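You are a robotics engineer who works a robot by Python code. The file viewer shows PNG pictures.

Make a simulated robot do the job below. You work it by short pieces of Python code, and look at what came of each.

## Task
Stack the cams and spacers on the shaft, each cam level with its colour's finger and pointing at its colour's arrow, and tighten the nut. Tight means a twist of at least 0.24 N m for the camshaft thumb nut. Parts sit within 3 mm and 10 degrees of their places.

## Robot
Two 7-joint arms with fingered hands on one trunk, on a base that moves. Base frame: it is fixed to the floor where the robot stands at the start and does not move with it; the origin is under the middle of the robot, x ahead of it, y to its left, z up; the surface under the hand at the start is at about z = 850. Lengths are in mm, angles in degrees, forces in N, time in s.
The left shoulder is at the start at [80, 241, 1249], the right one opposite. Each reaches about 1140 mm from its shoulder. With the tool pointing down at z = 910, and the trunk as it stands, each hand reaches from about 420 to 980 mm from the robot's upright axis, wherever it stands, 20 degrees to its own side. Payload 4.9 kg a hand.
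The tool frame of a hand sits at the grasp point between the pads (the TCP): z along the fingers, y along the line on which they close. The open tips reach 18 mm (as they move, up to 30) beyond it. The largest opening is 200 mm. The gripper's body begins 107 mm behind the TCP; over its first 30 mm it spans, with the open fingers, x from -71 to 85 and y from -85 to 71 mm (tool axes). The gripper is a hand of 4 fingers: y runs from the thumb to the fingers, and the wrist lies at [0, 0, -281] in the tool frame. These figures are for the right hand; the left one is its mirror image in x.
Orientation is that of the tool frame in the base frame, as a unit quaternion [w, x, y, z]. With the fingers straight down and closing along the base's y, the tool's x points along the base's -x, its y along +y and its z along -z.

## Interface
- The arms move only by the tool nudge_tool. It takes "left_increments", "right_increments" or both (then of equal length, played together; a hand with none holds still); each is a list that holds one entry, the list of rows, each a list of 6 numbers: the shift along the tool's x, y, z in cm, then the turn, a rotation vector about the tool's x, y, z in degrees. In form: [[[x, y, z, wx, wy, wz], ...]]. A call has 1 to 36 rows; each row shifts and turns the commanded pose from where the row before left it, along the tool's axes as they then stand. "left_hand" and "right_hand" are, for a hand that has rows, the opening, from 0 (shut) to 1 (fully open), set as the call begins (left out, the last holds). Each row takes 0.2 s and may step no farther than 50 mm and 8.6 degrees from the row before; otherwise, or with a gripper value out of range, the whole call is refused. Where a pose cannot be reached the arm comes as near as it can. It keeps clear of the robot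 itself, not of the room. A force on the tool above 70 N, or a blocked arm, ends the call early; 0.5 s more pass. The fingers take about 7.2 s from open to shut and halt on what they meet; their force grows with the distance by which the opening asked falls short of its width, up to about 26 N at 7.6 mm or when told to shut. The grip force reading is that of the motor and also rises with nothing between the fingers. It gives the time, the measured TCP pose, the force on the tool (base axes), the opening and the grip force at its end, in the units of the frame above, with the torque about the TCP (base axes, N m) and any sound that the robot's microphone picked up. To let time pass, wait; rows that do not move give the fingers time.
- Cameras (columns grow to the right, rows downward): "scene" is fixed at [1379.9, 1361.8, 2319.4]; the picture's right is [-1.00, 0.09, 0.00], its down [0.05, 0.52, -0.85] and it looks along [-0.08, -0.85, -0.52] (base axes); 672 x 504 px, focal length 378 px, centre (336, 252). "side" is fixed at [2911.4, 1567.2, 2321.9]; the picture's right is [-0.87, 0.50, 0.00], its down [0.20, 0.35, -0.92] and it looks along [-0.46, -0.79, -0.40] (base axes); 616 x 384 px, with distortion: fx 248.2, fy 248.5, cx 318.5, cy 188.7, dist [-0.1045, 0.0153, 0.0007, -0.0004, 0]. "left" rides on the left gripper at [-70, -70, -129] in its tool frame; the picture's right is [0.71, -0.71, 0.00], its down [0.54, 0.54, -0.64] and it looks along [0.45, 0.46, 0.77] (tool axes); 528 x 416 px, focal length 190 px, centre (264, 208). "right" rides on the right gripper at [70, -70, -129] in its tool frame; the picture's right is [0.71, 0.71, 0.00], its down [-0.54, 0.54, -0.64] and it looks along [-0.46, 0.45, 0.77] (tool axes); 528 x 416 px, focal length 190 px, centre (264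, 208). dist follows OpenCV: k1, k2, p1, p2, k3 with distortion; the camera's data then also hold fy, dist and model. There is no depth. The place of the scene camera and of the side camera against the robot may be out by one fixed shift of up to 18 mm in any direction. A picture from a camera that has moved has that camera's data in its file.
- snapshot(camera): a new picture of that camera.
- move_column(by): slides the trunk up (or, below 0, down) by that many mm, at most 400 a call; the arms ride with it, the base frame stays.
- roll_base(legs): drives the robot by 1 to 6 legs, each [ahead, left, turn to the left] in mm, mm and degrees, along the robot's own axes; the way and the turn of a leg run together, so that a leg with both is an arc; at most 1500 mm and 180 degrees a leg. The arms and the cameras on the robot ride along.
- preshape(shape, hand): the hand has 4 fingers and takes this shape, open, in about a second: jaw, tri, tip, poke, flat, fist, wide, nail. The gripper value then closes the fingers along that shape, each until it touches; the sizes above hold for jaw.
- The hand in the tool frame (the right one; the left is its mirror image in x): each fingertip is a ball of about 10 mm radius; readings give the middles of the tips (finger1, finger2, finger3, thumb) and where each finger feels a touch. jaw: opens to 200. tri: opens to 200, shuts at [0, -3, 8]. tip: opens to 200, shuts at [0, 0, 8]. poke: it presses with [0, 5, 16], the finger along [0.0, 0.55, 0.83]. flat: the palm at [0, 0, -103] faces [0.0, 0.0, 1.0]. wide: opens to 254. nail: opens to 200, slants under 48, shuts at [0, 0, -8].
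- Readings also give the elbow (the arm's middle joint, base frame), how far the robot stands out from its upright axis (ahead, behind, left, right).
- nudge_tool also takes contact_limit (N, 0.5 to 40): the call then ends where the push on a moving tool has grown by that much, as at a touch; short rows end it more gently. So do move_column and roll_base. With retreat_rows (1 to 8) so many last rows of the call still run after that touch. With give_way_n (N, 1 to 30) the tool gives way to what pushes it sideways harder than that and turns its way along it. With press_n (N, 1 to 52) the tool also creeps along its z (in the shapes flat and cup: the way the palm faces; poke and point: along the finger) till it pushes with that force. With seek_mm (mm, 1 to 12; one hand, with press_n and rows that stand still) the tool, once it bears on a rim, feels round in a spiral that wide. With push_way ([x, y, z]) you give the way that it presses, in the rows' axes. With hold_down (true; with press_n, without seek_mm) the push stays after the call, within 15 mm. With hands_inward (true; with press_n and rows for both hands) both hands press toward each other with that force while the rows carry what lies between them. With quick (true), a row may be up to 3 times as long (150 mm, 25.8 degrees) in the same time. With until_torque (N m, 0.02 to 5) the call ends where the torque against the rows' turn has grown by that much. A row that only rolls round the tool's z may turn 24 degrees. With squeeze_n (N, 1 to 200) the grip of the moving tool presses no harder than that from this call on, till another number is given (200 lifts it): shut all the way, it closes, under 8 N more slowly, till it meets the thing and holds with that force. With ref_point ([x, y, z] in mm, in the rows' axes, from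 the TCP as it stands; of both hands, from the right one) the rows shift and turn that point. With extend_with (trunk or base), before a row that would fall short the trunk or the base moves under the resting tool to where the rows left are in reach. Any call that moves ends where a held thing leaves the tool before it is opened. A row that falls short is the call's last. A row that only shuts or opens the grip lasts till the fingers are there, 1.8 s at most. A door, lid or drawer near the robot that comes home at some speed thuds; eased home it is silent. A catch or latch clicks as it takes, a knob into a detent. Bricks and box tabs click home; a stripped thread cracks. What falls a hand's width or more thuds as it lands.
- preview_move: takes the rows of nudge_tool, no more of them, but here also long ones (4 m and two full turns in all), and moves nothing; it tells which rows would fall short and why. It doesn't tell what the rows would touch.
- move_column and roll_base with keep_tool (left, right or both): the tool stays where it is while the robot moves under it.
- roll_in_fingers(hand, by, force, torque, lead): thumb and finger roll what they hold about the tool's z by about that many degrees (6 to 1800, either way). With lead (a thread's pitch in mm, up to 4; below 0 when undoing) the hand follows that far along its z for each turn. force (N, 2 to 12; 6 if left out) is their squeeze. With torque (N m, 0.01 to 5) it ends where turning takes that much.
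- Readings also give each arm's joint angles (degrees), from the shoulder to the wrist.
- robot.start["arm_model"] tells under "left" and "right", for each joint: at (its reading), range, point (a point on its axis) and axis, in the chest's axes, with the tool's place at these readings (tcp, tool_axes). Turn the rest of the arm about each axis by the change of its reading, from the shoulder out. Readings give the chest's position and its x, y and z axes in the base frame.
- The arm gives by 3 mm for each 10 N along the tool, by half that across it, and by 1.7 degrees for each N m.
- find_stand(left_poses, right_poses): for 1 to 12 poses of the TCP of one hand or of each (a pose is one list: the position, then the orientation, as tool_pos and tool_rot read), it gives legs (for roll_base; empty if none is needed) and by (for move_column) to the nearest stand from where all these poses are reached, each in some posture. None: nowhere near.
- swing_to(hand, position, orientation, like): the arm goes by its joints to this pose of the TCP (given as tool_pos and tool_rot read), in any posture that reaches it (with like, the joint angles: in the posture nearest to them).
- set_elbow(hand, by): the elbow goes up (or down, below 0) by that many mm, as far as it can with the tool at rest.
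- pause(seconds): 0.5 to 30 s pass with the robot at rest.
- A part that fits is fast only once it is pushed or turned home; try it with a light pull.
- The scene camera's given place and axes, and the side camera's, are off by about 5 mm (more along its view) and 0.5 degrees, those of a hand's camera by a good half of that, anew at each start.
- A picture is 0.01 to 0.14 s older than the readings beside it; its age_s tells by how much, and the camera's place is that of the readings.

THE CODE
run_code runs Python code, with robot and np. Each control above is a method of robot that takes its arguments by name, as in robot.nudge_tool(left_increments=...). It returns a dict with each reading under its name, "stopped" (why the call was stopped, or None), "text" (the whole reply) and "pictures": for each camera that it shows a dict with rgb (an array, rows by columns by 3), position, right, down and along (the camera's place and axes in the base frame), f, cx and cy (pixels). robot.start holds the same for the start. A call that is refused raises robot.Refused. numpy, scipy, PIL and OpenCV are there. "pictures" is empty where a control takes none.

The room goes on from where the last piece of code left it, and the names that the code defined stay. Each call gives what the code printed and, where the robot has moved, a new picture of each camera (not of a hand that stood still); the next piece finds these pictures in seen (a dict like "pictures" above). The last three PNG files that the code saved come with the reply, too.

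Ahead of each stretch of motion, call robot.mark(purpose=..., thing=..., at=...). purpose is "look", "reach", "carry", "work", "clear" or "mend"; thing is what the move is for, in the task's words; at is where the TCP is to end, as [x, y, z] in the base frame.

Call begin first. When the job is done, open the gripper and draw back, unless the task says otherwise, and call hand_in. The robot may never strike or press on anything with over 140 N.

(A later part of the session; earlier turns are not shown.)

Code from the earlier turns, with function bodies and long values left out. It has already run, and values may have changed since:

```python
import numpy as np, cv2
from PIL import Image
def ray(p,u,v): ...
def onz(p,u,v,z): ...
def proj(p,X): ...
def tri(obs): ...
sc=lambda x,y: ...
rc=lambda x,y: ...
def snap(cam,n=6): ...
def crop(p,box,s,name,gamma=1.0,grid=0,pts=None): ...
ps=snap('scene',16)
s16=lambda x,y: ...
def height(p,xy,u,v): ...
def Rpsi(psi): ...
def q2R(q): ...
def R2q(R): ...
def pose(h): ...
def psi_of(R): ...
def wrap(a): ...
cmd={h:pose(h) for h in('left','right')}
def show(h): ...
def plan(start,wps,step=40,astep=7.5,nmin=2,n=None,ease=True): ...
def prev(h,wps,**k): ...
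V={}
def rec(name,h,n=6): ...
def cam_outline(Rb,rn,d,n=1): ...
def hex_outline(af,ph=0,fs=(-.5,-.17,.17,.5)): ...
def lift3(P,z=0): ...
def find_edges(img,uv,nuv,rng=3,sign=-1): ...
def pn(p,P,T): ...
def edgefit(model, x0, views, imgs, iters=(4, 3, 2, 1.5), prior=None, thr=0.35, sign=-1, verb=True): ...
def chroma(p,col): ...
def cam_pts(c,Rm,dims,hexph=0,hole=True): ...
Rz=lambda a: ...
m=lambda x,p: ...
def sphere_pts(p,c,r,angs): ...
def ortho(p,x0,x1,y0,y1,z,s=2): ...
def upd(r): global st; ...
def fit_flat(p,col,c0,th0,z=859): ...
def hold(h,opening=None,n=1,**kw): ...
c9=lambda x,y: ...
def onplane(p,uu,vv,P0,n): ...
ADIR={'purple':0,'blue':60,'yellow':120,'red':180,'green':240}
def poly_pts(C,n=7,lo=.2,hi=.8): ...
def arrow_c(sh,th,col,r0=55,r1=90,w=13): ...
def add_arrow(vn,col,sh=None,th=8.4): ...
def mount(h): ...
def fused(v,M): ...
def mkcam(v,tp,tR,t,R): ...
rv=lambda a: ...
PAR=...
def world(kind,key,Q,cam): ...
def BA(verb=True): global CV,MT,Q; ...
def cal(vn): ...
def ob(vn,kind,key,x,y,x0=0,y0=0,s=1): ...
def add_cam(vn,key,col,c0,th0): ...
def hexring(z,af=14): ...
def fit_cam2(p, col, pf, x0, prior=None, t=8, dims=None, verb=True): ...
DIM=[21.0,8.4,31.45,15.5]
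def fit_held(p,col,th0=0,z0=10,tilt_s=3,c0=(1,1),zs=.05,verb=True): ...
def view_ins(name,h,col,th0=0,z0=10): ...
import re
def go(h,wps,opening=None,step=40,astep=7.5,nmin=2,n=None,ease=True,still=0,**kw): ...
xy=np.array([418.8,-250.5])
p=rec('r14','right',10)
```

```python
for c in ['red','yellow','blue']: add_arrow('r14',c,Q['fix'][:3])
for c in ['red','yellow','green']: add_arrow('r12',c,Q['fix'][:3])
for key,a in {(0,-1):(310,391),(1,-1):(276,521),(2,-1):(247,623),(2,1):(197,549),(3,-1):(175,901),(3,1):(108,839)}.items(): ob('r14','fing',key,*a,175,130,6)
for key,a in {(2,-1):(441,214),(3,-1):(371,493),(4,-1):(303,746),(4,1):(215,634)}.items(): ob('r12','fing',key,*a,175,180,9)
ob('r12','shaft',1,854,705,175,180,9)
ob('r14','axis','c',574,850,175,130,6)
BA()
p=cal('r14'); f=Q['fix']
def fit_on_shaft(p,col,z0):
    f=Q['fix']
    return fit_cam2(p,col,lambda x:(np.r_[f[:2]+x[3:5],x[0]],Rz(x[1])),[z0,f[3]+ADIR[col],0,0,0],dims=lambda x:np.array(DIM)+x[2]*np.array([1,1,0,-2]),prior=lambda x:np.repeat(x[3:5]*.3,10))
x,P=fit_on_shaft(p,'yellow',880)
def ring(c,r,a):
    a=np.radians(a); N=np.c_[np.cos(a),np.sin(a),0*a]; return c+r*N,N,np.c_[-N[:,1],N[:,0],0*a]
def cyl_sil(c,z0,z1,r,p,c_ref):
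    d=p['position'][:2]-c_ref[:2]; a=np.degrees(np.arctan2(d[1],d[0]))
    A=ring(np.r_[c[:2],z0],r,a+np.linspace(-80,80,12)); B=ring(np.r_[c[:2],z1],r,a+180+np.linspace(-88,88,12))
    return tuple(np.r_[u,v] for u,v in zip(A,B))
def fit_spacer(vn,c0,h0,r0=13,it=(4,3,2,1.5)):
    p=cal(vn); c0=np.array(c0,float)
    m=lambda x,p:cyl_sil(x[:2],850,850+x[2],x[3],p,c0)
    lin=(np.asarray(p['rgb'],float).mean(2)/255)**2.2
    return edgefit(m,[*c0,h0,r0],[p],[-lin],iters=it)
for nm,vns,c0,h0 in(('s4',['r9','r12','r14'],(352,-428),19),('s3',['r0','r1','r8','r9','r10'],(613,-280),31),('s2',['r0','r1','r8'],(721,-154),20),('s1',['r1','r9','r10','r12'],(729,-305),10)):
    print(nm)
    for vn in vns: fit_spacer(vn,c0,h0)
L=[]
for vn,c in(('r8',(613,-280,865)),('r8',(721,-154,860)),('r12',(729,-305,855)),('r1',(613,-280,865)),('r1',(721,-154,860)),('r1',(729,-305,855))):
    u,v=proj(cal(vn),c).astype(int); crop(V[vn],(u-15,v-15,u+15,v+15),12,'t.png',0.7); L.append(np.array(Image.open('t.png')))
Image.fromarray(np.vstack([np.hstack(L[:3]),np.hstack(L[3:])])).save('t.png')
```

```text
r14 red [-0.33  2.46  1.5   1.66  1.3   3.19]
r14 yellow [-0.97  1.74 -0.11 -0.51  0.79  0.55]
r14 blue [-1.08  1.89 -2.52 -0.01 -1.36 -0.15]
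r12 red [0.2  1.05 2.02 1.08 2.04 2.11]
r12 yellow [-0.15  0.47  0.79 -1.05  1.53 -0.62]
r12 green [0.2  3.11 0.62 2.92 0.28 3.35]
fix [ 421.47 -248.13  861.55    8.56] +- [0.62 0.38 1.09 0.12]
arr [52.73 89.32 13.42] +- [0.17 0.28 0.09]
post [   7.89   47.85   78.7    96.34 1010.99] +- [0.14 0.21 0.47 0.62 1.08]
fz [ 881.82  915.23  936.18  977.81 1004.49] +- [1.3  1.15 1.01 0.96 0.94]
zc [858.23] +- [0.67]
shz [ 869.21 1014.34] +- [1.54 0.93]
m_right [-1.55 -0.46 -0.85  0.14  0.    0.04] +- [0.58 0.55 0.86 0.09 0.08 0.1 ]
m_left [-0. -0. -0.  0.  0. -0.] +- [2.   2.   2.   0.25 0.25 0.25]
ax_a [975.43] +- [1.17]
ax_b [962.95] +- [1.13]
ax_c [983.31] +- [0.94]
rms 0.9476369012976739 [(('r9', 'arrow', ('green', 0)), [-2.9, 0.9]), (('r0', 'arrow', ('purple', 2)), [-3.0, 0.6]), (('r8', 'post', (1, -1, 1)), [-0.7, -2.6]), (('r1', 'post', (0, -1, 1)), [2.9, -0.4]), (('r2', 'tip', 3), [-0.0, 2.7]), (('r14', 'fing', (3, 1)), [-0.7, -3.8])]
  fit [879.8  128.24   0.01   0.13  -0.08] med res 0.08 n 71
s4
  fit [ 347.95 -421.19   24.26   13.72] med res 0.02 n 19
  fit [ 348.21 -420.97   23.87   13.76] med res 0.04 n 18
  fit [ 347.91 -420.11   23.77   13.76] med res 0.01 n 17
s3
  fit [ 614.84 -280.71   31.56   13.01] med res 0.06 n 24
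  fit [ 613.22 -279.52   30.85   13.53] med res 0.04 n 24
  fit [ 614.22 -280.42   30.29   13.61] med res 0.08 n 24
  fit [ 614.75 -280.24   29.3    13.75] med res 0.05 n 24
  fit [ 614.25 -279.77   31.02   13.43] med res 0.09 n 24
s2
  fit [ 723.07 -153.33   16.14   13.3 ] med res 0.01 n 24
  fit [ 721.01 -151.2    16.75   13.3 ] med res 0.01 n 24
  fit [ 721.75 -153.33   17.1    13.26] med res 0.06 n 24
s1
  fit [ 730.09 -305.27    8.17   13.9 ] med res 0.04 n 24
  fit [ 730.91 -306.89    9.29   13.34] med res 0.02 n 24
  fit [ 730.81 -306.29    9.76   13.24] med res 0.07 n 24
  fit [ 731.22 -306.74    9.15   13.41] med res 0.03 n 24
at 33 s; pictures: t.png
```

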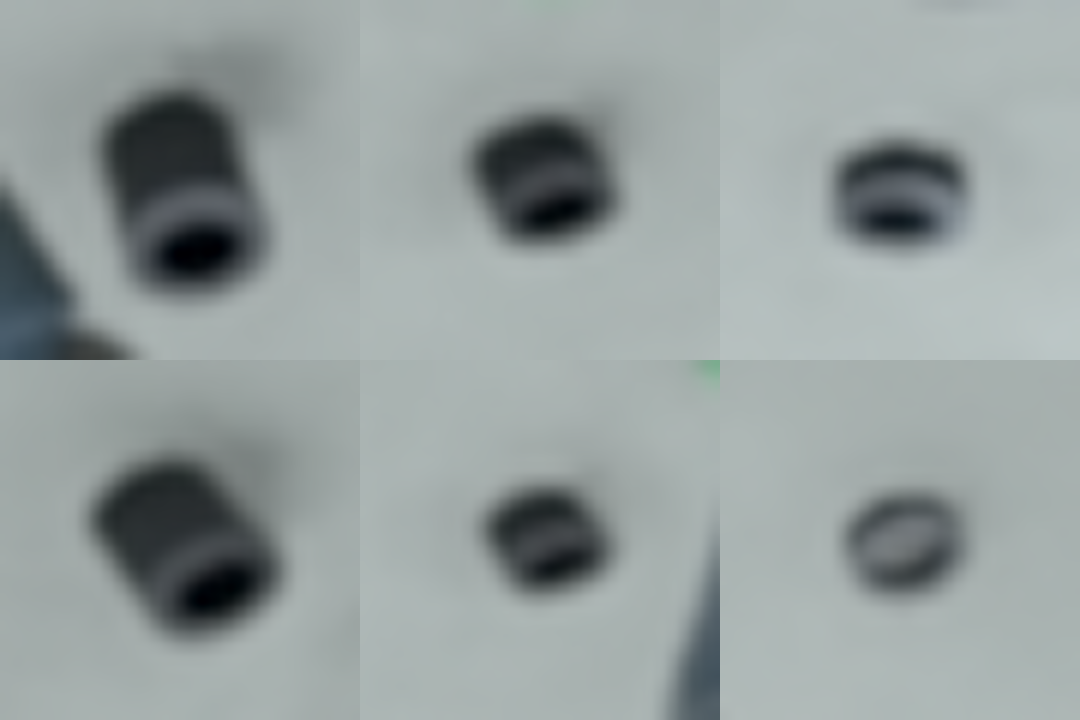

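```python
PAR['zc']=([859.5],[.6]); BA(False); print(Q['fix'],Q['m_right'],Q['shz'],Q['fz'])
SP={'s4':((348,-420.7),24),'s3':((614.2,-280),31),'s2':((722,-153),17),'s1':((731,-306.5),10)}
w=[((*xy,1035),Rpsi(-51.5)),((398,-300,1058),Rpsi(-42)),((351,-413,1040),Rpsi(-23)),((348,-420.7,990),Rpsi(-22)),((348,-420.7,910),Rpsi(-22))]
prev('right',w+[((348,-420.7,875),Rpsi(-22))])
```

```text
rms 0.9423636705479655 [(('r9', 'arrow', ('green', 0)), [-2.9, 0.9]), (('r0', 'arrow', ('purple', 2)), [-3.1, 0.6]), (('r8', 'post', (1, -1, 1)), [-0.7, -2.5]), (('r1', 'post', (0, -1, 1)), [2.8, -0.5]), (('r14', 'fing', (3, 1)), [-0.7, -3.8])]
[ 421.57 -248.1   861.67    8.56] [-1.6  -0.39 -0.81  0.12 -0.    0.03] [ 869.33 1014.36] [ 881.92  915.3   936.24  977.84 1004.52]
right hand would fall short: row 10, 11 (row 10: joint 4 at its end (1 is at the shoulder); short by 32.0 mm and 1.0 degrees; another posture of the arm reaches the last pose; with extend_with the robot looks for a place from which the rows are in reach)
right fingertips at the last pose, as now bent (base frame): [[215.0, -366.0, 887.0], [362.0, -388.0, 868.0], [483.0, -474.0, 887.0], [336.0, -453.0, 868.0]]
at 33 s; pictures: scene, side
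```

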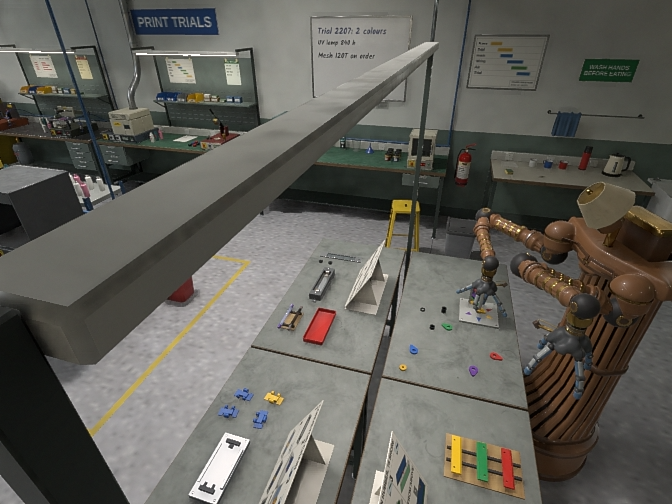

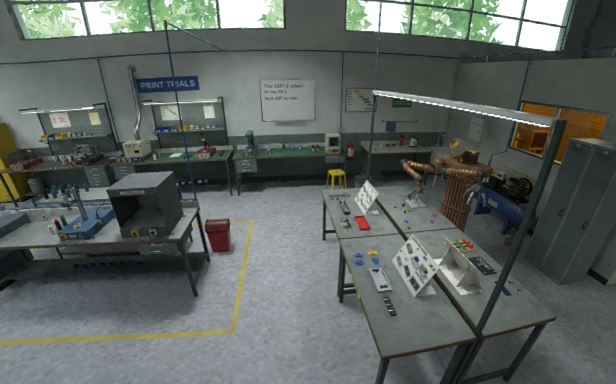

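```python
def fit_table_cam(vn,col,c0,th0,z=859.5):
    p=cal(vn)
    m=lambda x,p:cam_pts(np.r_[x[:2],z],Rz(x[2]),DIM,hole=False)
    x=edgefit(m,[*c0,th0],[p],[chroma(p,col)],iters=(7,5,3),verb=False)
    return fit_cam2(p,col,lambda x:(np.r_[x[:2],z],Rz(x[2])),[*x,0],dims=lambda x:np.array(DIM)+x[3]*np.array([1,1,0,-2]))
print('nut',onz(cal('r0'),*rc(449,1017),860)); print('blue',onz(cal('r0'),*rc(452,937),859.5),onz(cal('r9'),365,272.5,859.5))
print('red',onz(cal('r1'),499,213,859.5),onz(cal('r12'),517,162,859.5));print('purple',onz(cal('r12'),509,231,859.5),onz(cal('r8'),518,199.5,859.5))
print('green');fit_table_cam('r8','green',(630,-142),-46)
print('edge',onz(cal('r9'),475,0,850),onz(cal('r9'),527,24,850))
l0=V['l0'];print('edge l',onz(l0,315,80,850),onz(l0,470,7,850))
for a in((890,110),(1020,1040)): print(onz(ps,*sc(*a),850)+[33,36,0])
P7=lambda p,psi:[float(a) for a in (*p,*R2q(Rpsi(psi)))]
r=robot.find_stand(left_poses=[P7((955,120,868),0),P7((421,-248,1030),0),P7((868,10,868),0)],right_poses=[P7((348,-420,875),-22),P7((348,-420,970),-22),P7((421,-248,970),-36),P7((731,-306,870),-36)])
print(r['text'])
crop(snap('scene',4),(480,180,672,490),3,'a.png',0.8); crop(snap('side',4),(390,140,510,260),8,'b.png',0.7)
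```

```text
nut [952.49 115.74 860.  ]
blue [868.24   5.23 859.5 ] [860.53   2.69 859.5 ]
red [471.69  76.76 859.5 ] [470.16  67.52 859.5 ]
purple [608.54 148.42 859.5 ] [610.57 152.1  859.5 ]
green
  fit [ 631.81 -147.37  -43.69    0.08] med res 0.10 n 69
edge [311.59   6.66 850.  ] [339.63  79.63 850.  ]
edge l [464.02 385.77 850.  ] [350.83 107.93 850.  ]
[  13.38 -712.01  850.  ]
[450.32 353.99 850.  ]
legs: [[75.0, 0.0, 0.0], [0.0, 0.0, -30.0]]
by: -100.0
at 33 s; pictures: scene, side, a.png, b.png
```

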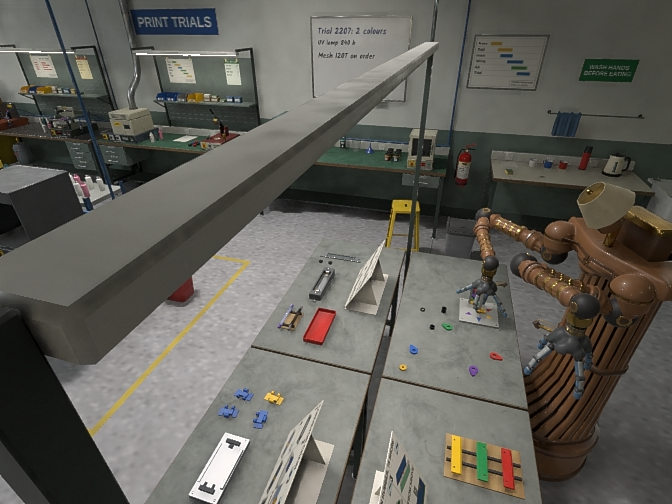

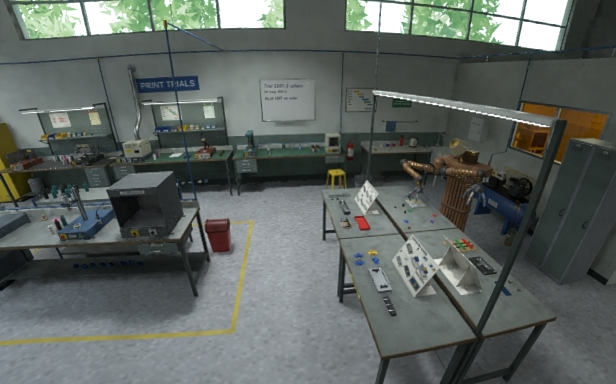

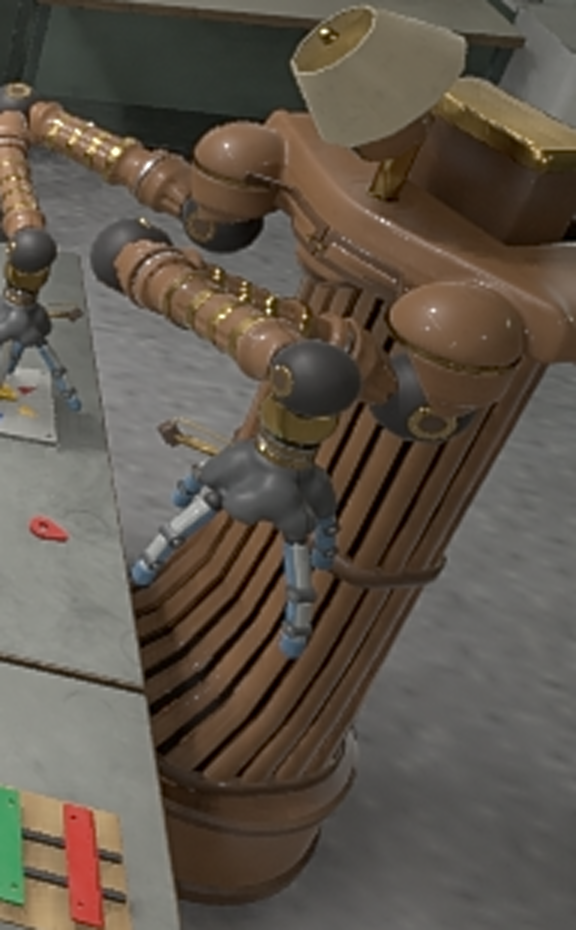

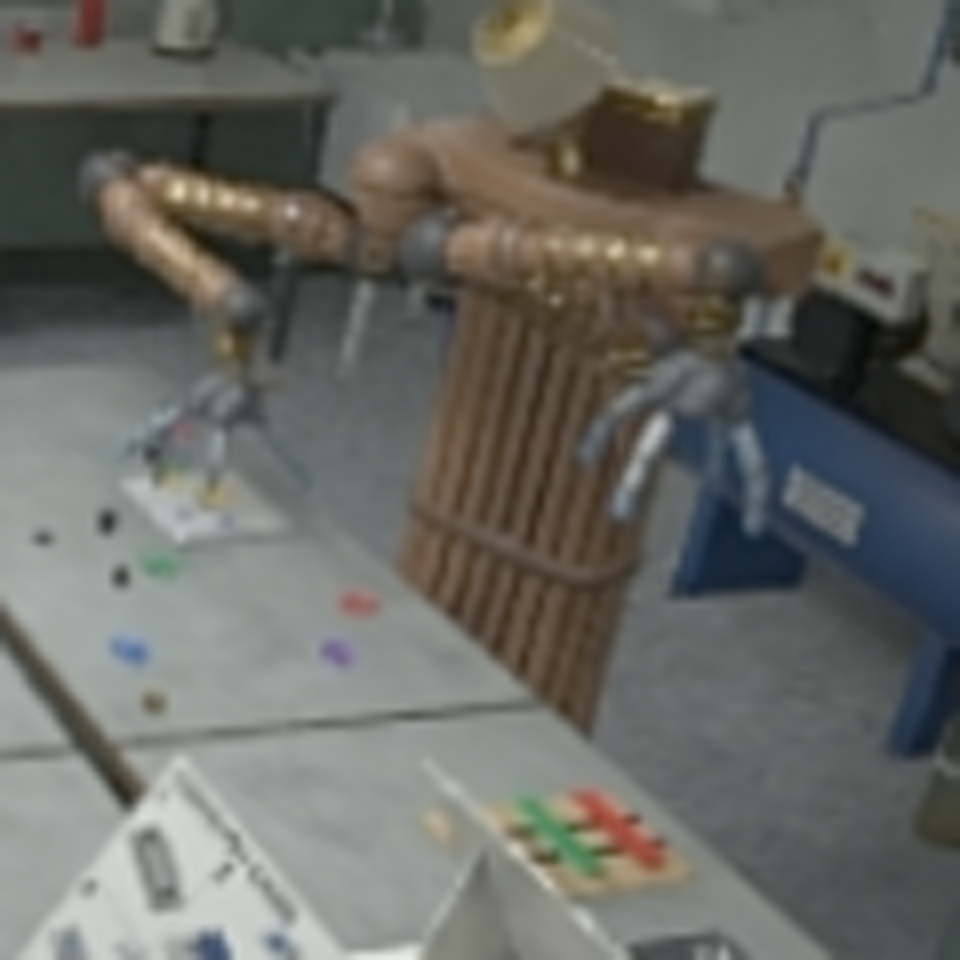

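```python
r=go('right',[((*xy,1048),Rpsi(-51.5))],step=30)
robot.mark(purpose='reach',thing='24 mm spacer',at=[348,-421,876])
r=upd(robot.roll_base(legs=[[0,0,-20]])); print(r['text'])
for h in cmd:
    p,R=pose(h); cmd[h]=(p,Rpsi(psi_of(R)))
rec('r15','right'); x=fit_spacer('r15',SP['s4'][0],24,it=(6,4,2))
p=cal('r15'); crop(p,(0,0,528,416),2,'a.png',0.8,pts=proj(p,np.r_[hexring(880),hexring(1000),*[arrow_c(Q['fix'][:3],Q['fix'][3],c,*Q['arr']) for c in ADIR]]))
```

```text
extra {"right joints allow a turn about the tool's z of": [140.0, -210.0]}
right t 34.6 pos [ 419.6 -248.7 1049.2] psi -51.59 tilt [0.26 0.  ] F [0.4, -0.8, 0.4] T [0.01, -0.03, 0.03] open 49.2 ff 0.1 stop None
   tips [[145.3, -0.4, -13.2], [0.4, 34.4, 7.8], [-145.4, -0.6, -13.3], [-0.6, -35.0, 7.6]] j [70.2, 103.7, -80.6, 144.5, 105.0, -84.2, 36.3] elb [266.7, -635.0, 1361.2] cmd-meas [-0.8 -1.8 -1.2] {}
time_s: 36.2
left_tool_pos: [658.7, 293.2, 1247.4]
left_tool_rot: [-0.001, 0.175, 0.984, 0.001]
left_force: [-0.1, -0.1, 0.1]
left_torque: [-0.01, 0.03, -0.01]
left_opening: 199.6
left_finger_force: 0.1
left_shape: jaw
left_fingertips: [[-109.3, 0.6, 7.9], [0.7, 110.4, 7.7], [110.3, 0.0, 7.8], [-0.6, -110.3, 7.6]]
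left_joint angles: [-24.7, 110.4, 68.5, 107.3, -116.4, -102.9, 0.4]
left_elbow: [478.4, -68.6, 1420.7]
right_tool_pos: [308.9, -377.7, 1049.4]
right_tool_rot: [0.003, 0.585, 0.811, 0.0]
right_force: [-0.4, -0.3, 0.3]
right_torque: [0.02, -0.02, 0.02]
right_opening: 49.2
right_finger_force: 0.0
right_shape: tip
right_fingertips: [[145.3, -0.4, -13.2], [0.4, 34.4, 7.8], [-145.4, -0.6, -13.3], [-0.6, -35.0, 7.6]]
right_joint angles: [70.0, 103.7, -80.6, 144.4, 105.1, -84.2, 36.3]
right_elbow: [33.0, -686.7, 1366.3]
trunk travel left (down, up): [-267.0, 573.0]
robot x, y, heading: [1.9, 0.5, -19.9]
stands out: [638.0, 300.0, 622.0, 712.0]
chest position: [5.5, -1.7, 1248.9]
chest axes: [[0.9391, -0.3436, -0.0041], [0.3436, 0.9391, 0.0003], [0.0038, -0.0017, 1.0]]
r15 cam in tool [  69.98  -69.24 -127.09] [-0.4532, 0.4539, 0.7673]
  fit [ 1928.67 -1513.38 -3741.37   121.27] med res 0.01 n 8
at 36 s; pictures: scene, right, left, side, a.png
```

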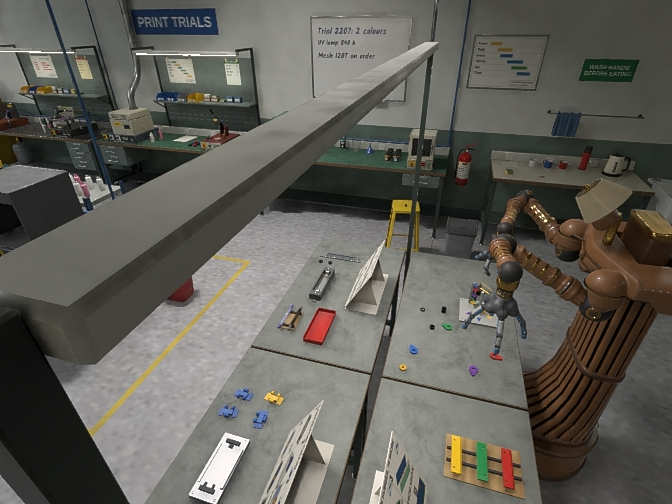

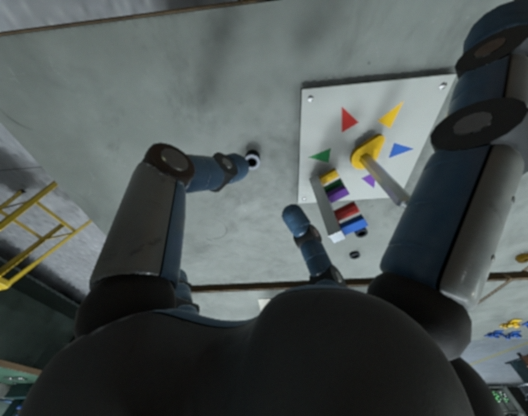

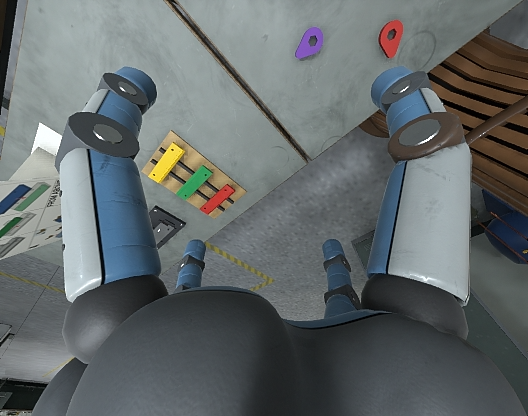

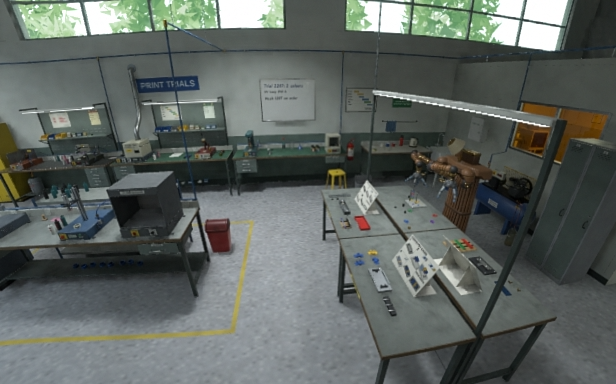

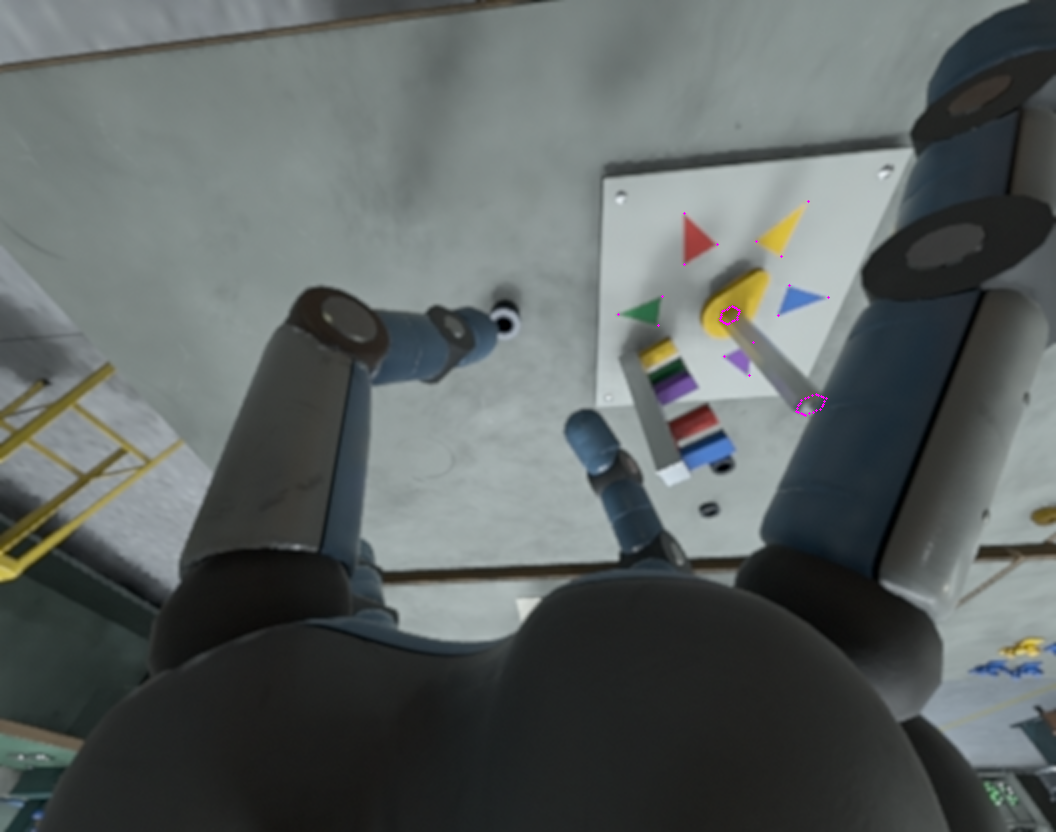

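```python
rec('l1','left')
for c in ['red','yellow','blue','green']: add_arrow('r15',c,Q['fix'][:3])
w=[((343,-415,1040),Rpsi(-28)),((348,-421.2,990),Rpsi(-22)),((348,-421.2,902),Rpsi(-22))]
prev('right',w)
r=go('right',w,opening=42,step=30)
rec('r16','right'); p=cal('r16')
crop(p,(214,130,314,230),10,'a.png',0.7,pts=proj(p,ring(np.r_[SP['s4'][0],873.5],14,np.arange(0,360,15))[0]))
```

```text
l1 cam in tool [ -68.78  -70.4  -129.17] [0.4554, 0.4525, 0.7667]
r15 red [1.32 2.34 2.34 2.22 2.13 2.43]
r15 yellow [ 0.53  1.51  1.59 -0.07  1.01 -0.18]
r15 blue [ 0.    1.84 -0.53  0.03 -0.58 -0.34]
r15 green [0.44 3.89 0.21 3.67 1.74 3.49]
every row is in reach
right fingertips at the last pose, as now bent (base frame): [[213.0, -367.0, 914.0], [361.0, -389.0, 894.0], [484.0, -476.0, 916.0], [335.0, -454.0, 894.0]]
   extra {"right joints allow a turn about the tool's z of": [200.0, -150.0]}
right t 39.3 pos [ 349.9 -420.7  902.8] psi -21.90 tilt [ 0.45 -0.09] F [0.0, 0.4, 0.6] T [0.03, 0.0, 0.0] open 41.4 ff 0.0 stop None
   tips [[145.3, -0.4, -13.2], [-0.2, 30.8, 8.2], [-145.4, -0.6, -13.3], [0.3, -31.6, 8.7]] j [68.9, 88.3, -99.5, 137.2, 81.3, -84.5, -19.2] elb [41.8, -698.2, 1228.0] cmd-meas [-1.9 -0.5 -0.8] {}
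r16 cam in tool [  69.69  -70.05 -129.06] [-0.4561, 0.4559, 0.7643]
at 39 s; pictures: scene, right, side, a.png
```

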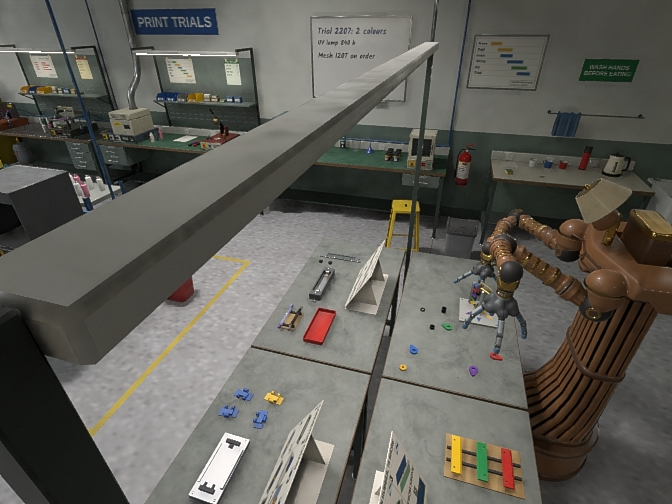

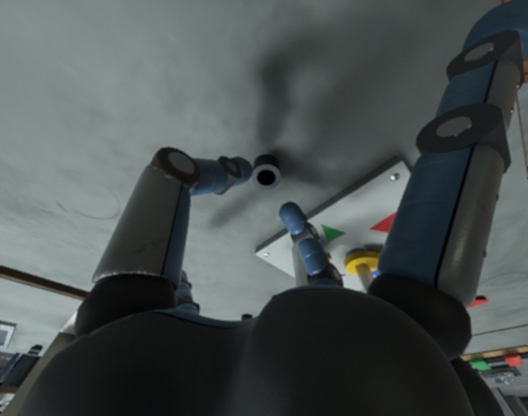

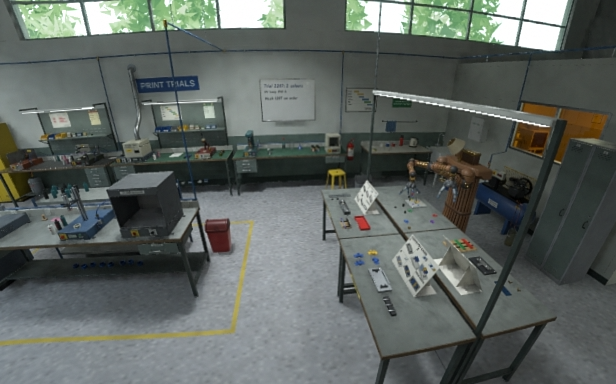

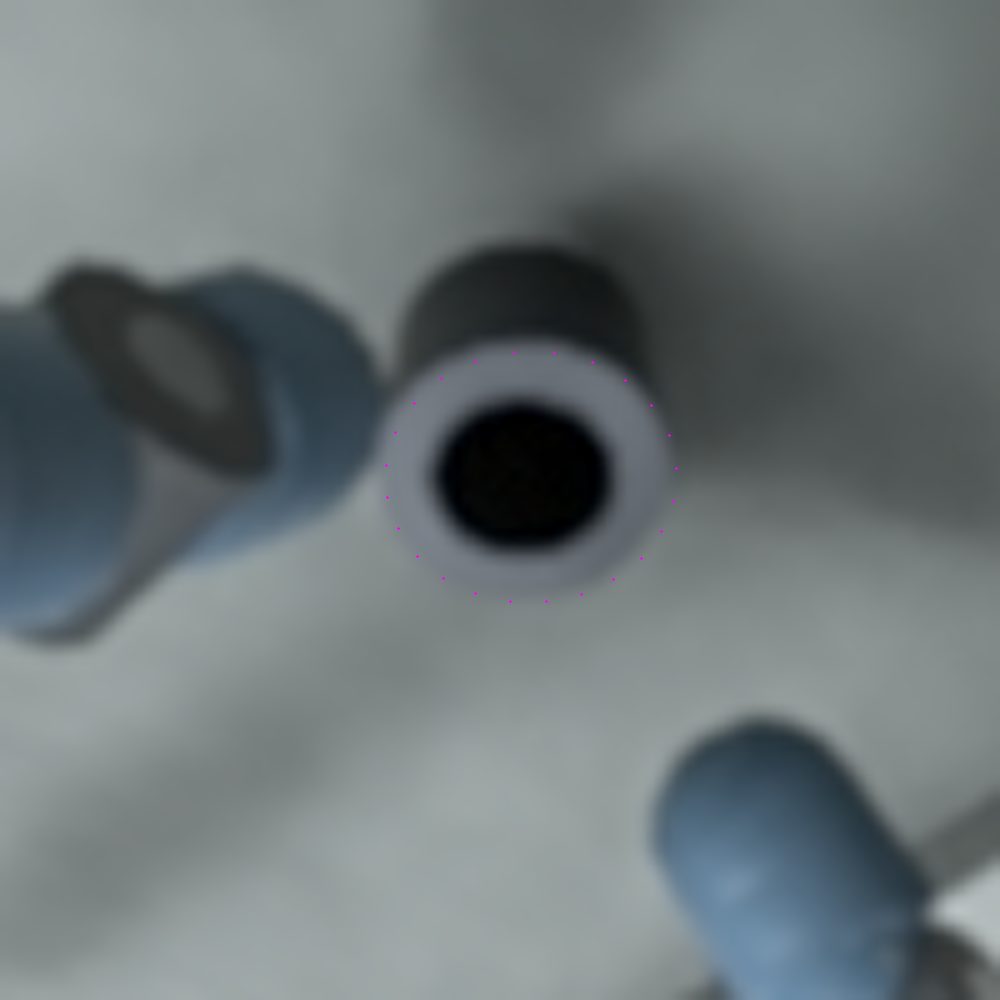

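```python
def fit_bore(p,c0,z,r0=8.6,angs=np.arange(0,360,12),it=(5,3,2)):
    return edgefit(lambda x,p:ring(np.r_[x[:2],z],x[2],angs),[*c0[:2],r0],[p],[chroma(p,'dark')],iters=it)
x=fit_bore(p,SP['s4'][0],873.5); d=x[:2]-p['tp'][:2]; print(d)
xy=cmd['right'][0][:2]+d
r=go('right',[((*xy,895),Rpsi(-22)),((*xy,875),Rpsi(-22))],n=6,ease=False,contact_limit=3)
rec('r17','right'); p=cal('r17'); x=fit_bore(p,x,873.5); ct=p['tR'].T@(np.r_[x[:2],873.5]-p['tp']); print('in tool',ct)
if np.abs(ct[:2]).max()<2 and abs(x[2]-8.6)<.7 and not r['stopped']:
    r=hold('right',0,1,squeeze_n=10)
    rec('r18','right'); p=cal('r18'); x=fit_bore(p,x,873.5); ct=p['tR'].T@(np.r_[x[:2],873.5]-p['tp']); print('in tool',ct)
crop(p,(214,140,314,240),10,'a.png',0.7)
```

```text
fit [ 347.94 -421.56    8.69] med res 0.02 n 30
[-1.8  -0.86]
   extra {"right joints allow a turn about the tool's z of": [200.0, -150.0]}
right t 40.9 pos [ 347.8 -422.8  876. ] psi -21.90 tilt [0.36 0.05] F [-0.1, -0.4, 0.4] T [0.03, -0.01, -0.04] open 41.4 ff 0.1 stop None
   tips [[145.3, -0.4, -13.2], [-0.2, 30.8, 8.2], [-145.4, -0.6, -13.3], [0.3, -31.6, 8.7]] j [69.0, 86.8, -103.3, 136.3, 77.6, -83.0, -19.5] elb [40.7, -698.6, 1216.0] cmd-meas [-1.6   0.74 -1.  ] {}
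r17 cam in tool [  68.3   -69.81 -126.2 ] [-0.4559, 0.4528, 0.7662]
  fit [ 347.01 -422.35    8.74] med res 0.09 n 30
in tool [1.43 0.18 1.5 ]
   extra {'left_mean force': [0.04, 0.23, 0.11], 'right_mean force': [-0.03, 0.08, 0.09], "right joints allow a turn about the tool's z of": [200.0, -150.0]}
right t 42.4 pos [ 347.8 -422.6  876. ] psi -22.01 tilt [0.47 0.02] F [0.6, -0.9, -0.4] T [0.04, 0.01, 0.03] open 22.9 ff 9.9 stop None
   tips [[133.8, 0.0, -2.9], [0.0, 21.3, 7.9], [-133.0, -0.2, -3.1], [0.7, -20.5, 7.6]] j [69.0, 86.7, -103.3, 136.4, 77.5, -82.9, -19.5] elb [40.7, -698.6, 1216.0] cmd-meas [-1.6   0.54 -1.  ] {'right_touch': [None, [1.7, 15.0, 7.8], None, [1.6, -13.4, 7.9]]}
r18 cam in tool [  68.01  -69.93 -126.36] [-0.454, 0.4534, 0.7671]
  fit [ 348.05 -419.85    8.88] med res 0.05 n 30
in tool [1.37 2.73 1.6 ]
at 42 s; pictures: scene, right, side, a.png
```

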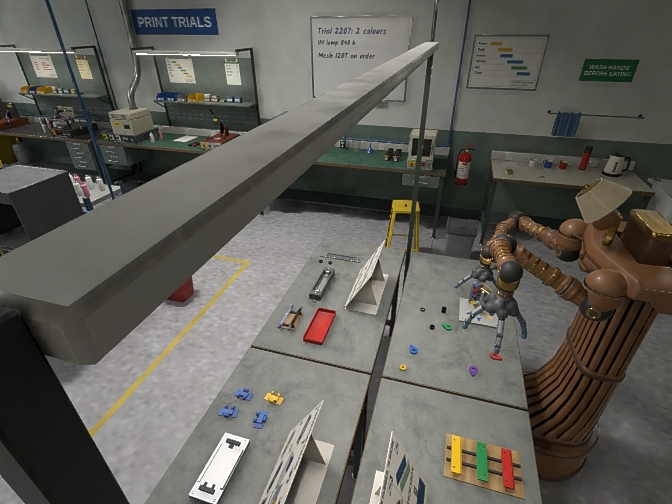

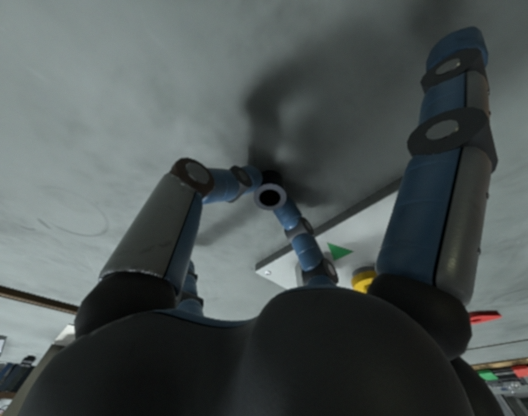

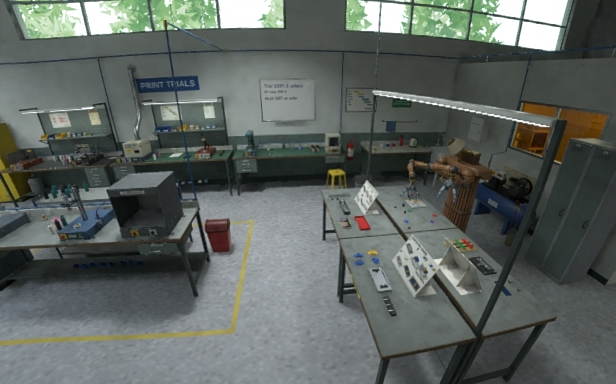

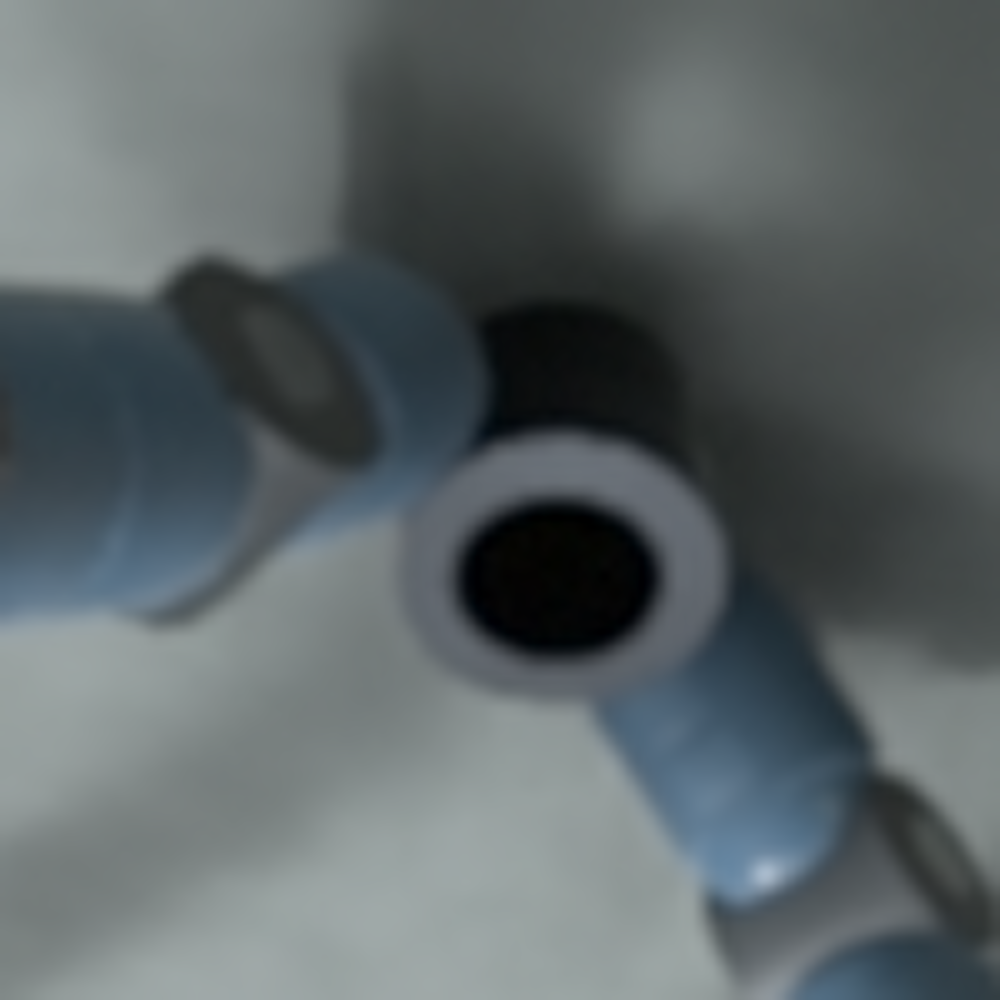

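```python
robot.mark(purpose='carry',thing='24 mm spacer',at=[421,-250,915])
PS=-36.4
c0=cmd['right'][0]; t=Q['fix'][:2]-(Rpsi(PS)@np.array([1.4,1.5,0]))[:2]+[-0.8,0]
r=go('right',[((*c0[:2],1010),Rpsi(-22)),((c0[0]+8,c0[1]+30,1058),Rpsi(-25)),((t[0]-14,t[1]-30,1064),Rpsi(-34)),((*t,1047),Rpsi(PS))],step=32)
rec('r19','right'); p=cal('r19')
def cylpts(p,x,H,z0):
    c=p['tp']+p['tR']@np.r_[x[:2],z0]; Rm=p['tR']@rv([x[2],x[3],0])
    return c,Rm,c+Rm[:,2]*H
c,Rm,b=cylpts(p,[1.4,2.7,0,0],24,1.6)
A=np.arange(0,360,12)
crop(p,(224,140,314,230),11,'a.png',0.6,pts=proj(p,np.r_[ring(c,8.8,A)[0],ring(c,14,A)[0],ring(b,14,A)[0],hexring(940)]))
```

```text
extra {"right joints allow a turn about the tool's z of": [160.0, -190.0]}
right t 46.5 pos [ 422.3 -250.6 1047.2] psi -36.36 tilt [ 0.29 -0.22] F [0.4, -0.1, -1.9] T [0.03, 0.01, -0.04] open 22.1 ff 10.6 stop None
   tips [[114.8, -0.3, 6.0], [0.1, 22.1, 7.9], [-116.7, 0.4, 7.2], [0.7, -20.5, 7.6]] j [41.9, 103.4, -84.8, 131.5, 102.8, -85.1, 15.8] elb [230.9, -618.7, 1356.3] cmd-meas [-1.3   0.46 -0.2 ] {'right_touch': [None, [2.8, 15.6, 7.5], None, [0.9, -13.6, 7.7]]}
r19 cam in tool [  70.92  -68.71 -128.25] [-0.4548, 0.4544, 0.766]
at 46 s; pictures: scene, right, side, a.png
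```

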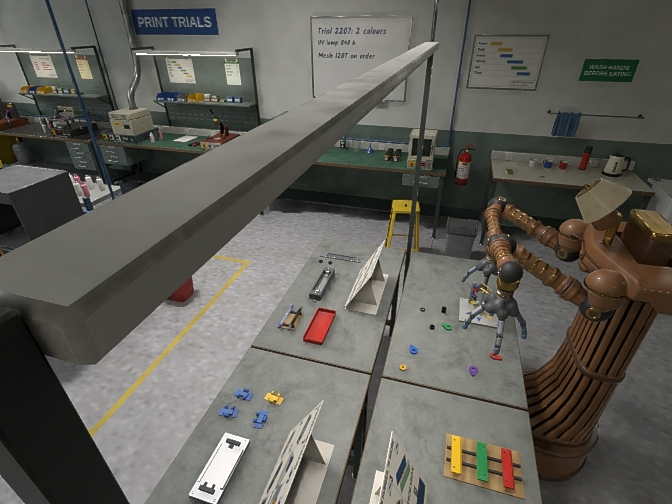

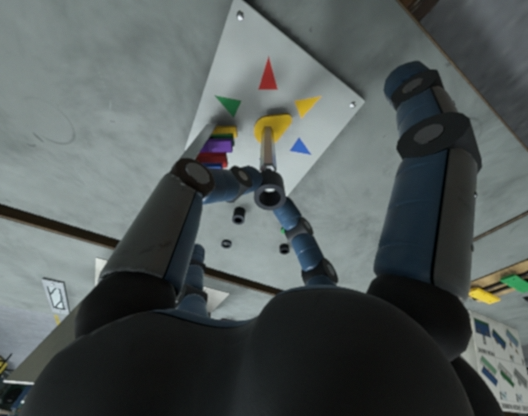

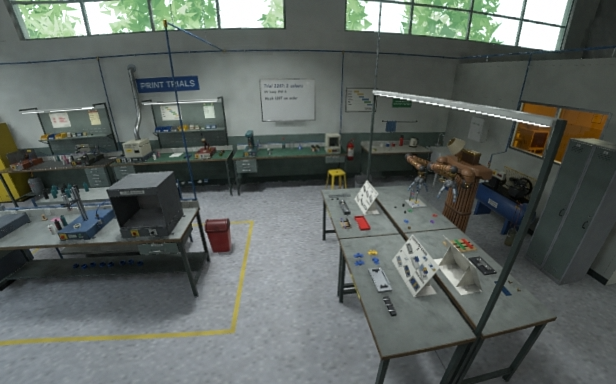

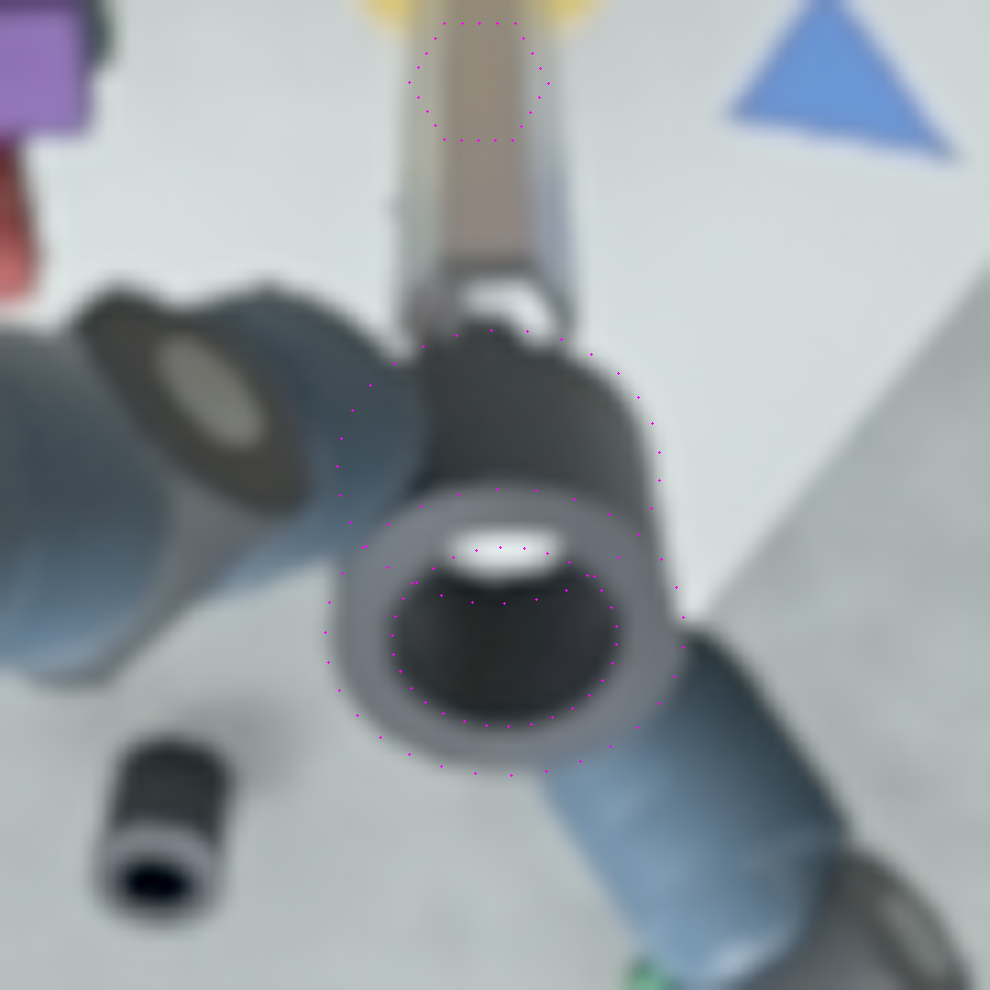

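```python
for c in ['red','yellow','blue','green']: add_arrow('r19',c,Q['fix'][:3])
ob('r19','axis','d',486,230,224,140,11)
BA(False); print(Q['fix'],Q['m_right']); p=cal('r19')
c=p['tp']+p['tR']@np.array([1.1,2.4,14]); d=Q['fix'][:2]-c[:2]; print(c,d)
xy=cmd['right'][0][:2]+d
r=go('right',[((*xy,1040),Rpsi(PS)),((*xy,995),Rpsi(PS))],n=14,ease=False,contact_limit=4)
rec('r20','right'); p=cal('r20')
crop(p,(224,140,314,230),11,'a.png',0.6)
```

```text
r19 red [-0.19  3.14  1.47  2.99  1.25  3.8 ]
r19 yellow [-0.8   2.38  0.    1.09  0.52  1.05]
r19 blue [-1.31  2.77 -2.22  1.13 -1.99  1.23]
r19 green [-0.57  5.17 -0.65  5.   -0.29  5.15]
rms 0.912600552401878 [(('r9', 'arrow', ('green', 0)), [-2.8, 0.9]), (('r0', 'arrow', ('purple', 2)), [-3.0, 0.7]), (('r8', 'post', (1, -1, 1)), [-0.7, -2.6]), (('r1', 'post', (0, -1, 1)), [2.8, -0.5]), (('r2', 'tip', 3), [-0.0, 2.6]), (('r14', 'fing', (3, 1)), [-0.7, -3.8])]
[ 421.43 -248.09  861.89    8.56] [-1.56 -0.54 -1.25  0.14 -0.01  0.01]
[ 422.46 -247.57 1033.33] [-1.03 -0.52]
   extra {"right joints allow a turn about the tool's z of": [160.0, -190.0]}
right t 49.7 pos [ 420.3 -250.9  995.9] psi -36.25 tilt [ 0.15 -0.29] F [0.6, 1.6, 0.2] T [0.04, 0.02, -0.01] open 22.3 ff 9.7 stop None
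   tips [[116.0, -0.1, 5.7], [-1.3, 20.7, 7.6], [-116.7, 0.4, 7.2], [0.7, -20.5, 7.6]] j [41.4, 100.2, -90.9, 132.7, 96.3, -82.6, 17.0] elb [236.3, -623.4, 1327.8] cmd-meas [-0.32  0.24 -0.9 ] {'right_touch': [None, [0.8, 13.8, 8.2], None, [1.3, -13.1, 7.6]]}
r20 cam in tool [  69.99  -70.73 -128.37] [-0.4572, 0.4565, 0.7634]
at 50 s; pictures: scene, right, side, a.png
```

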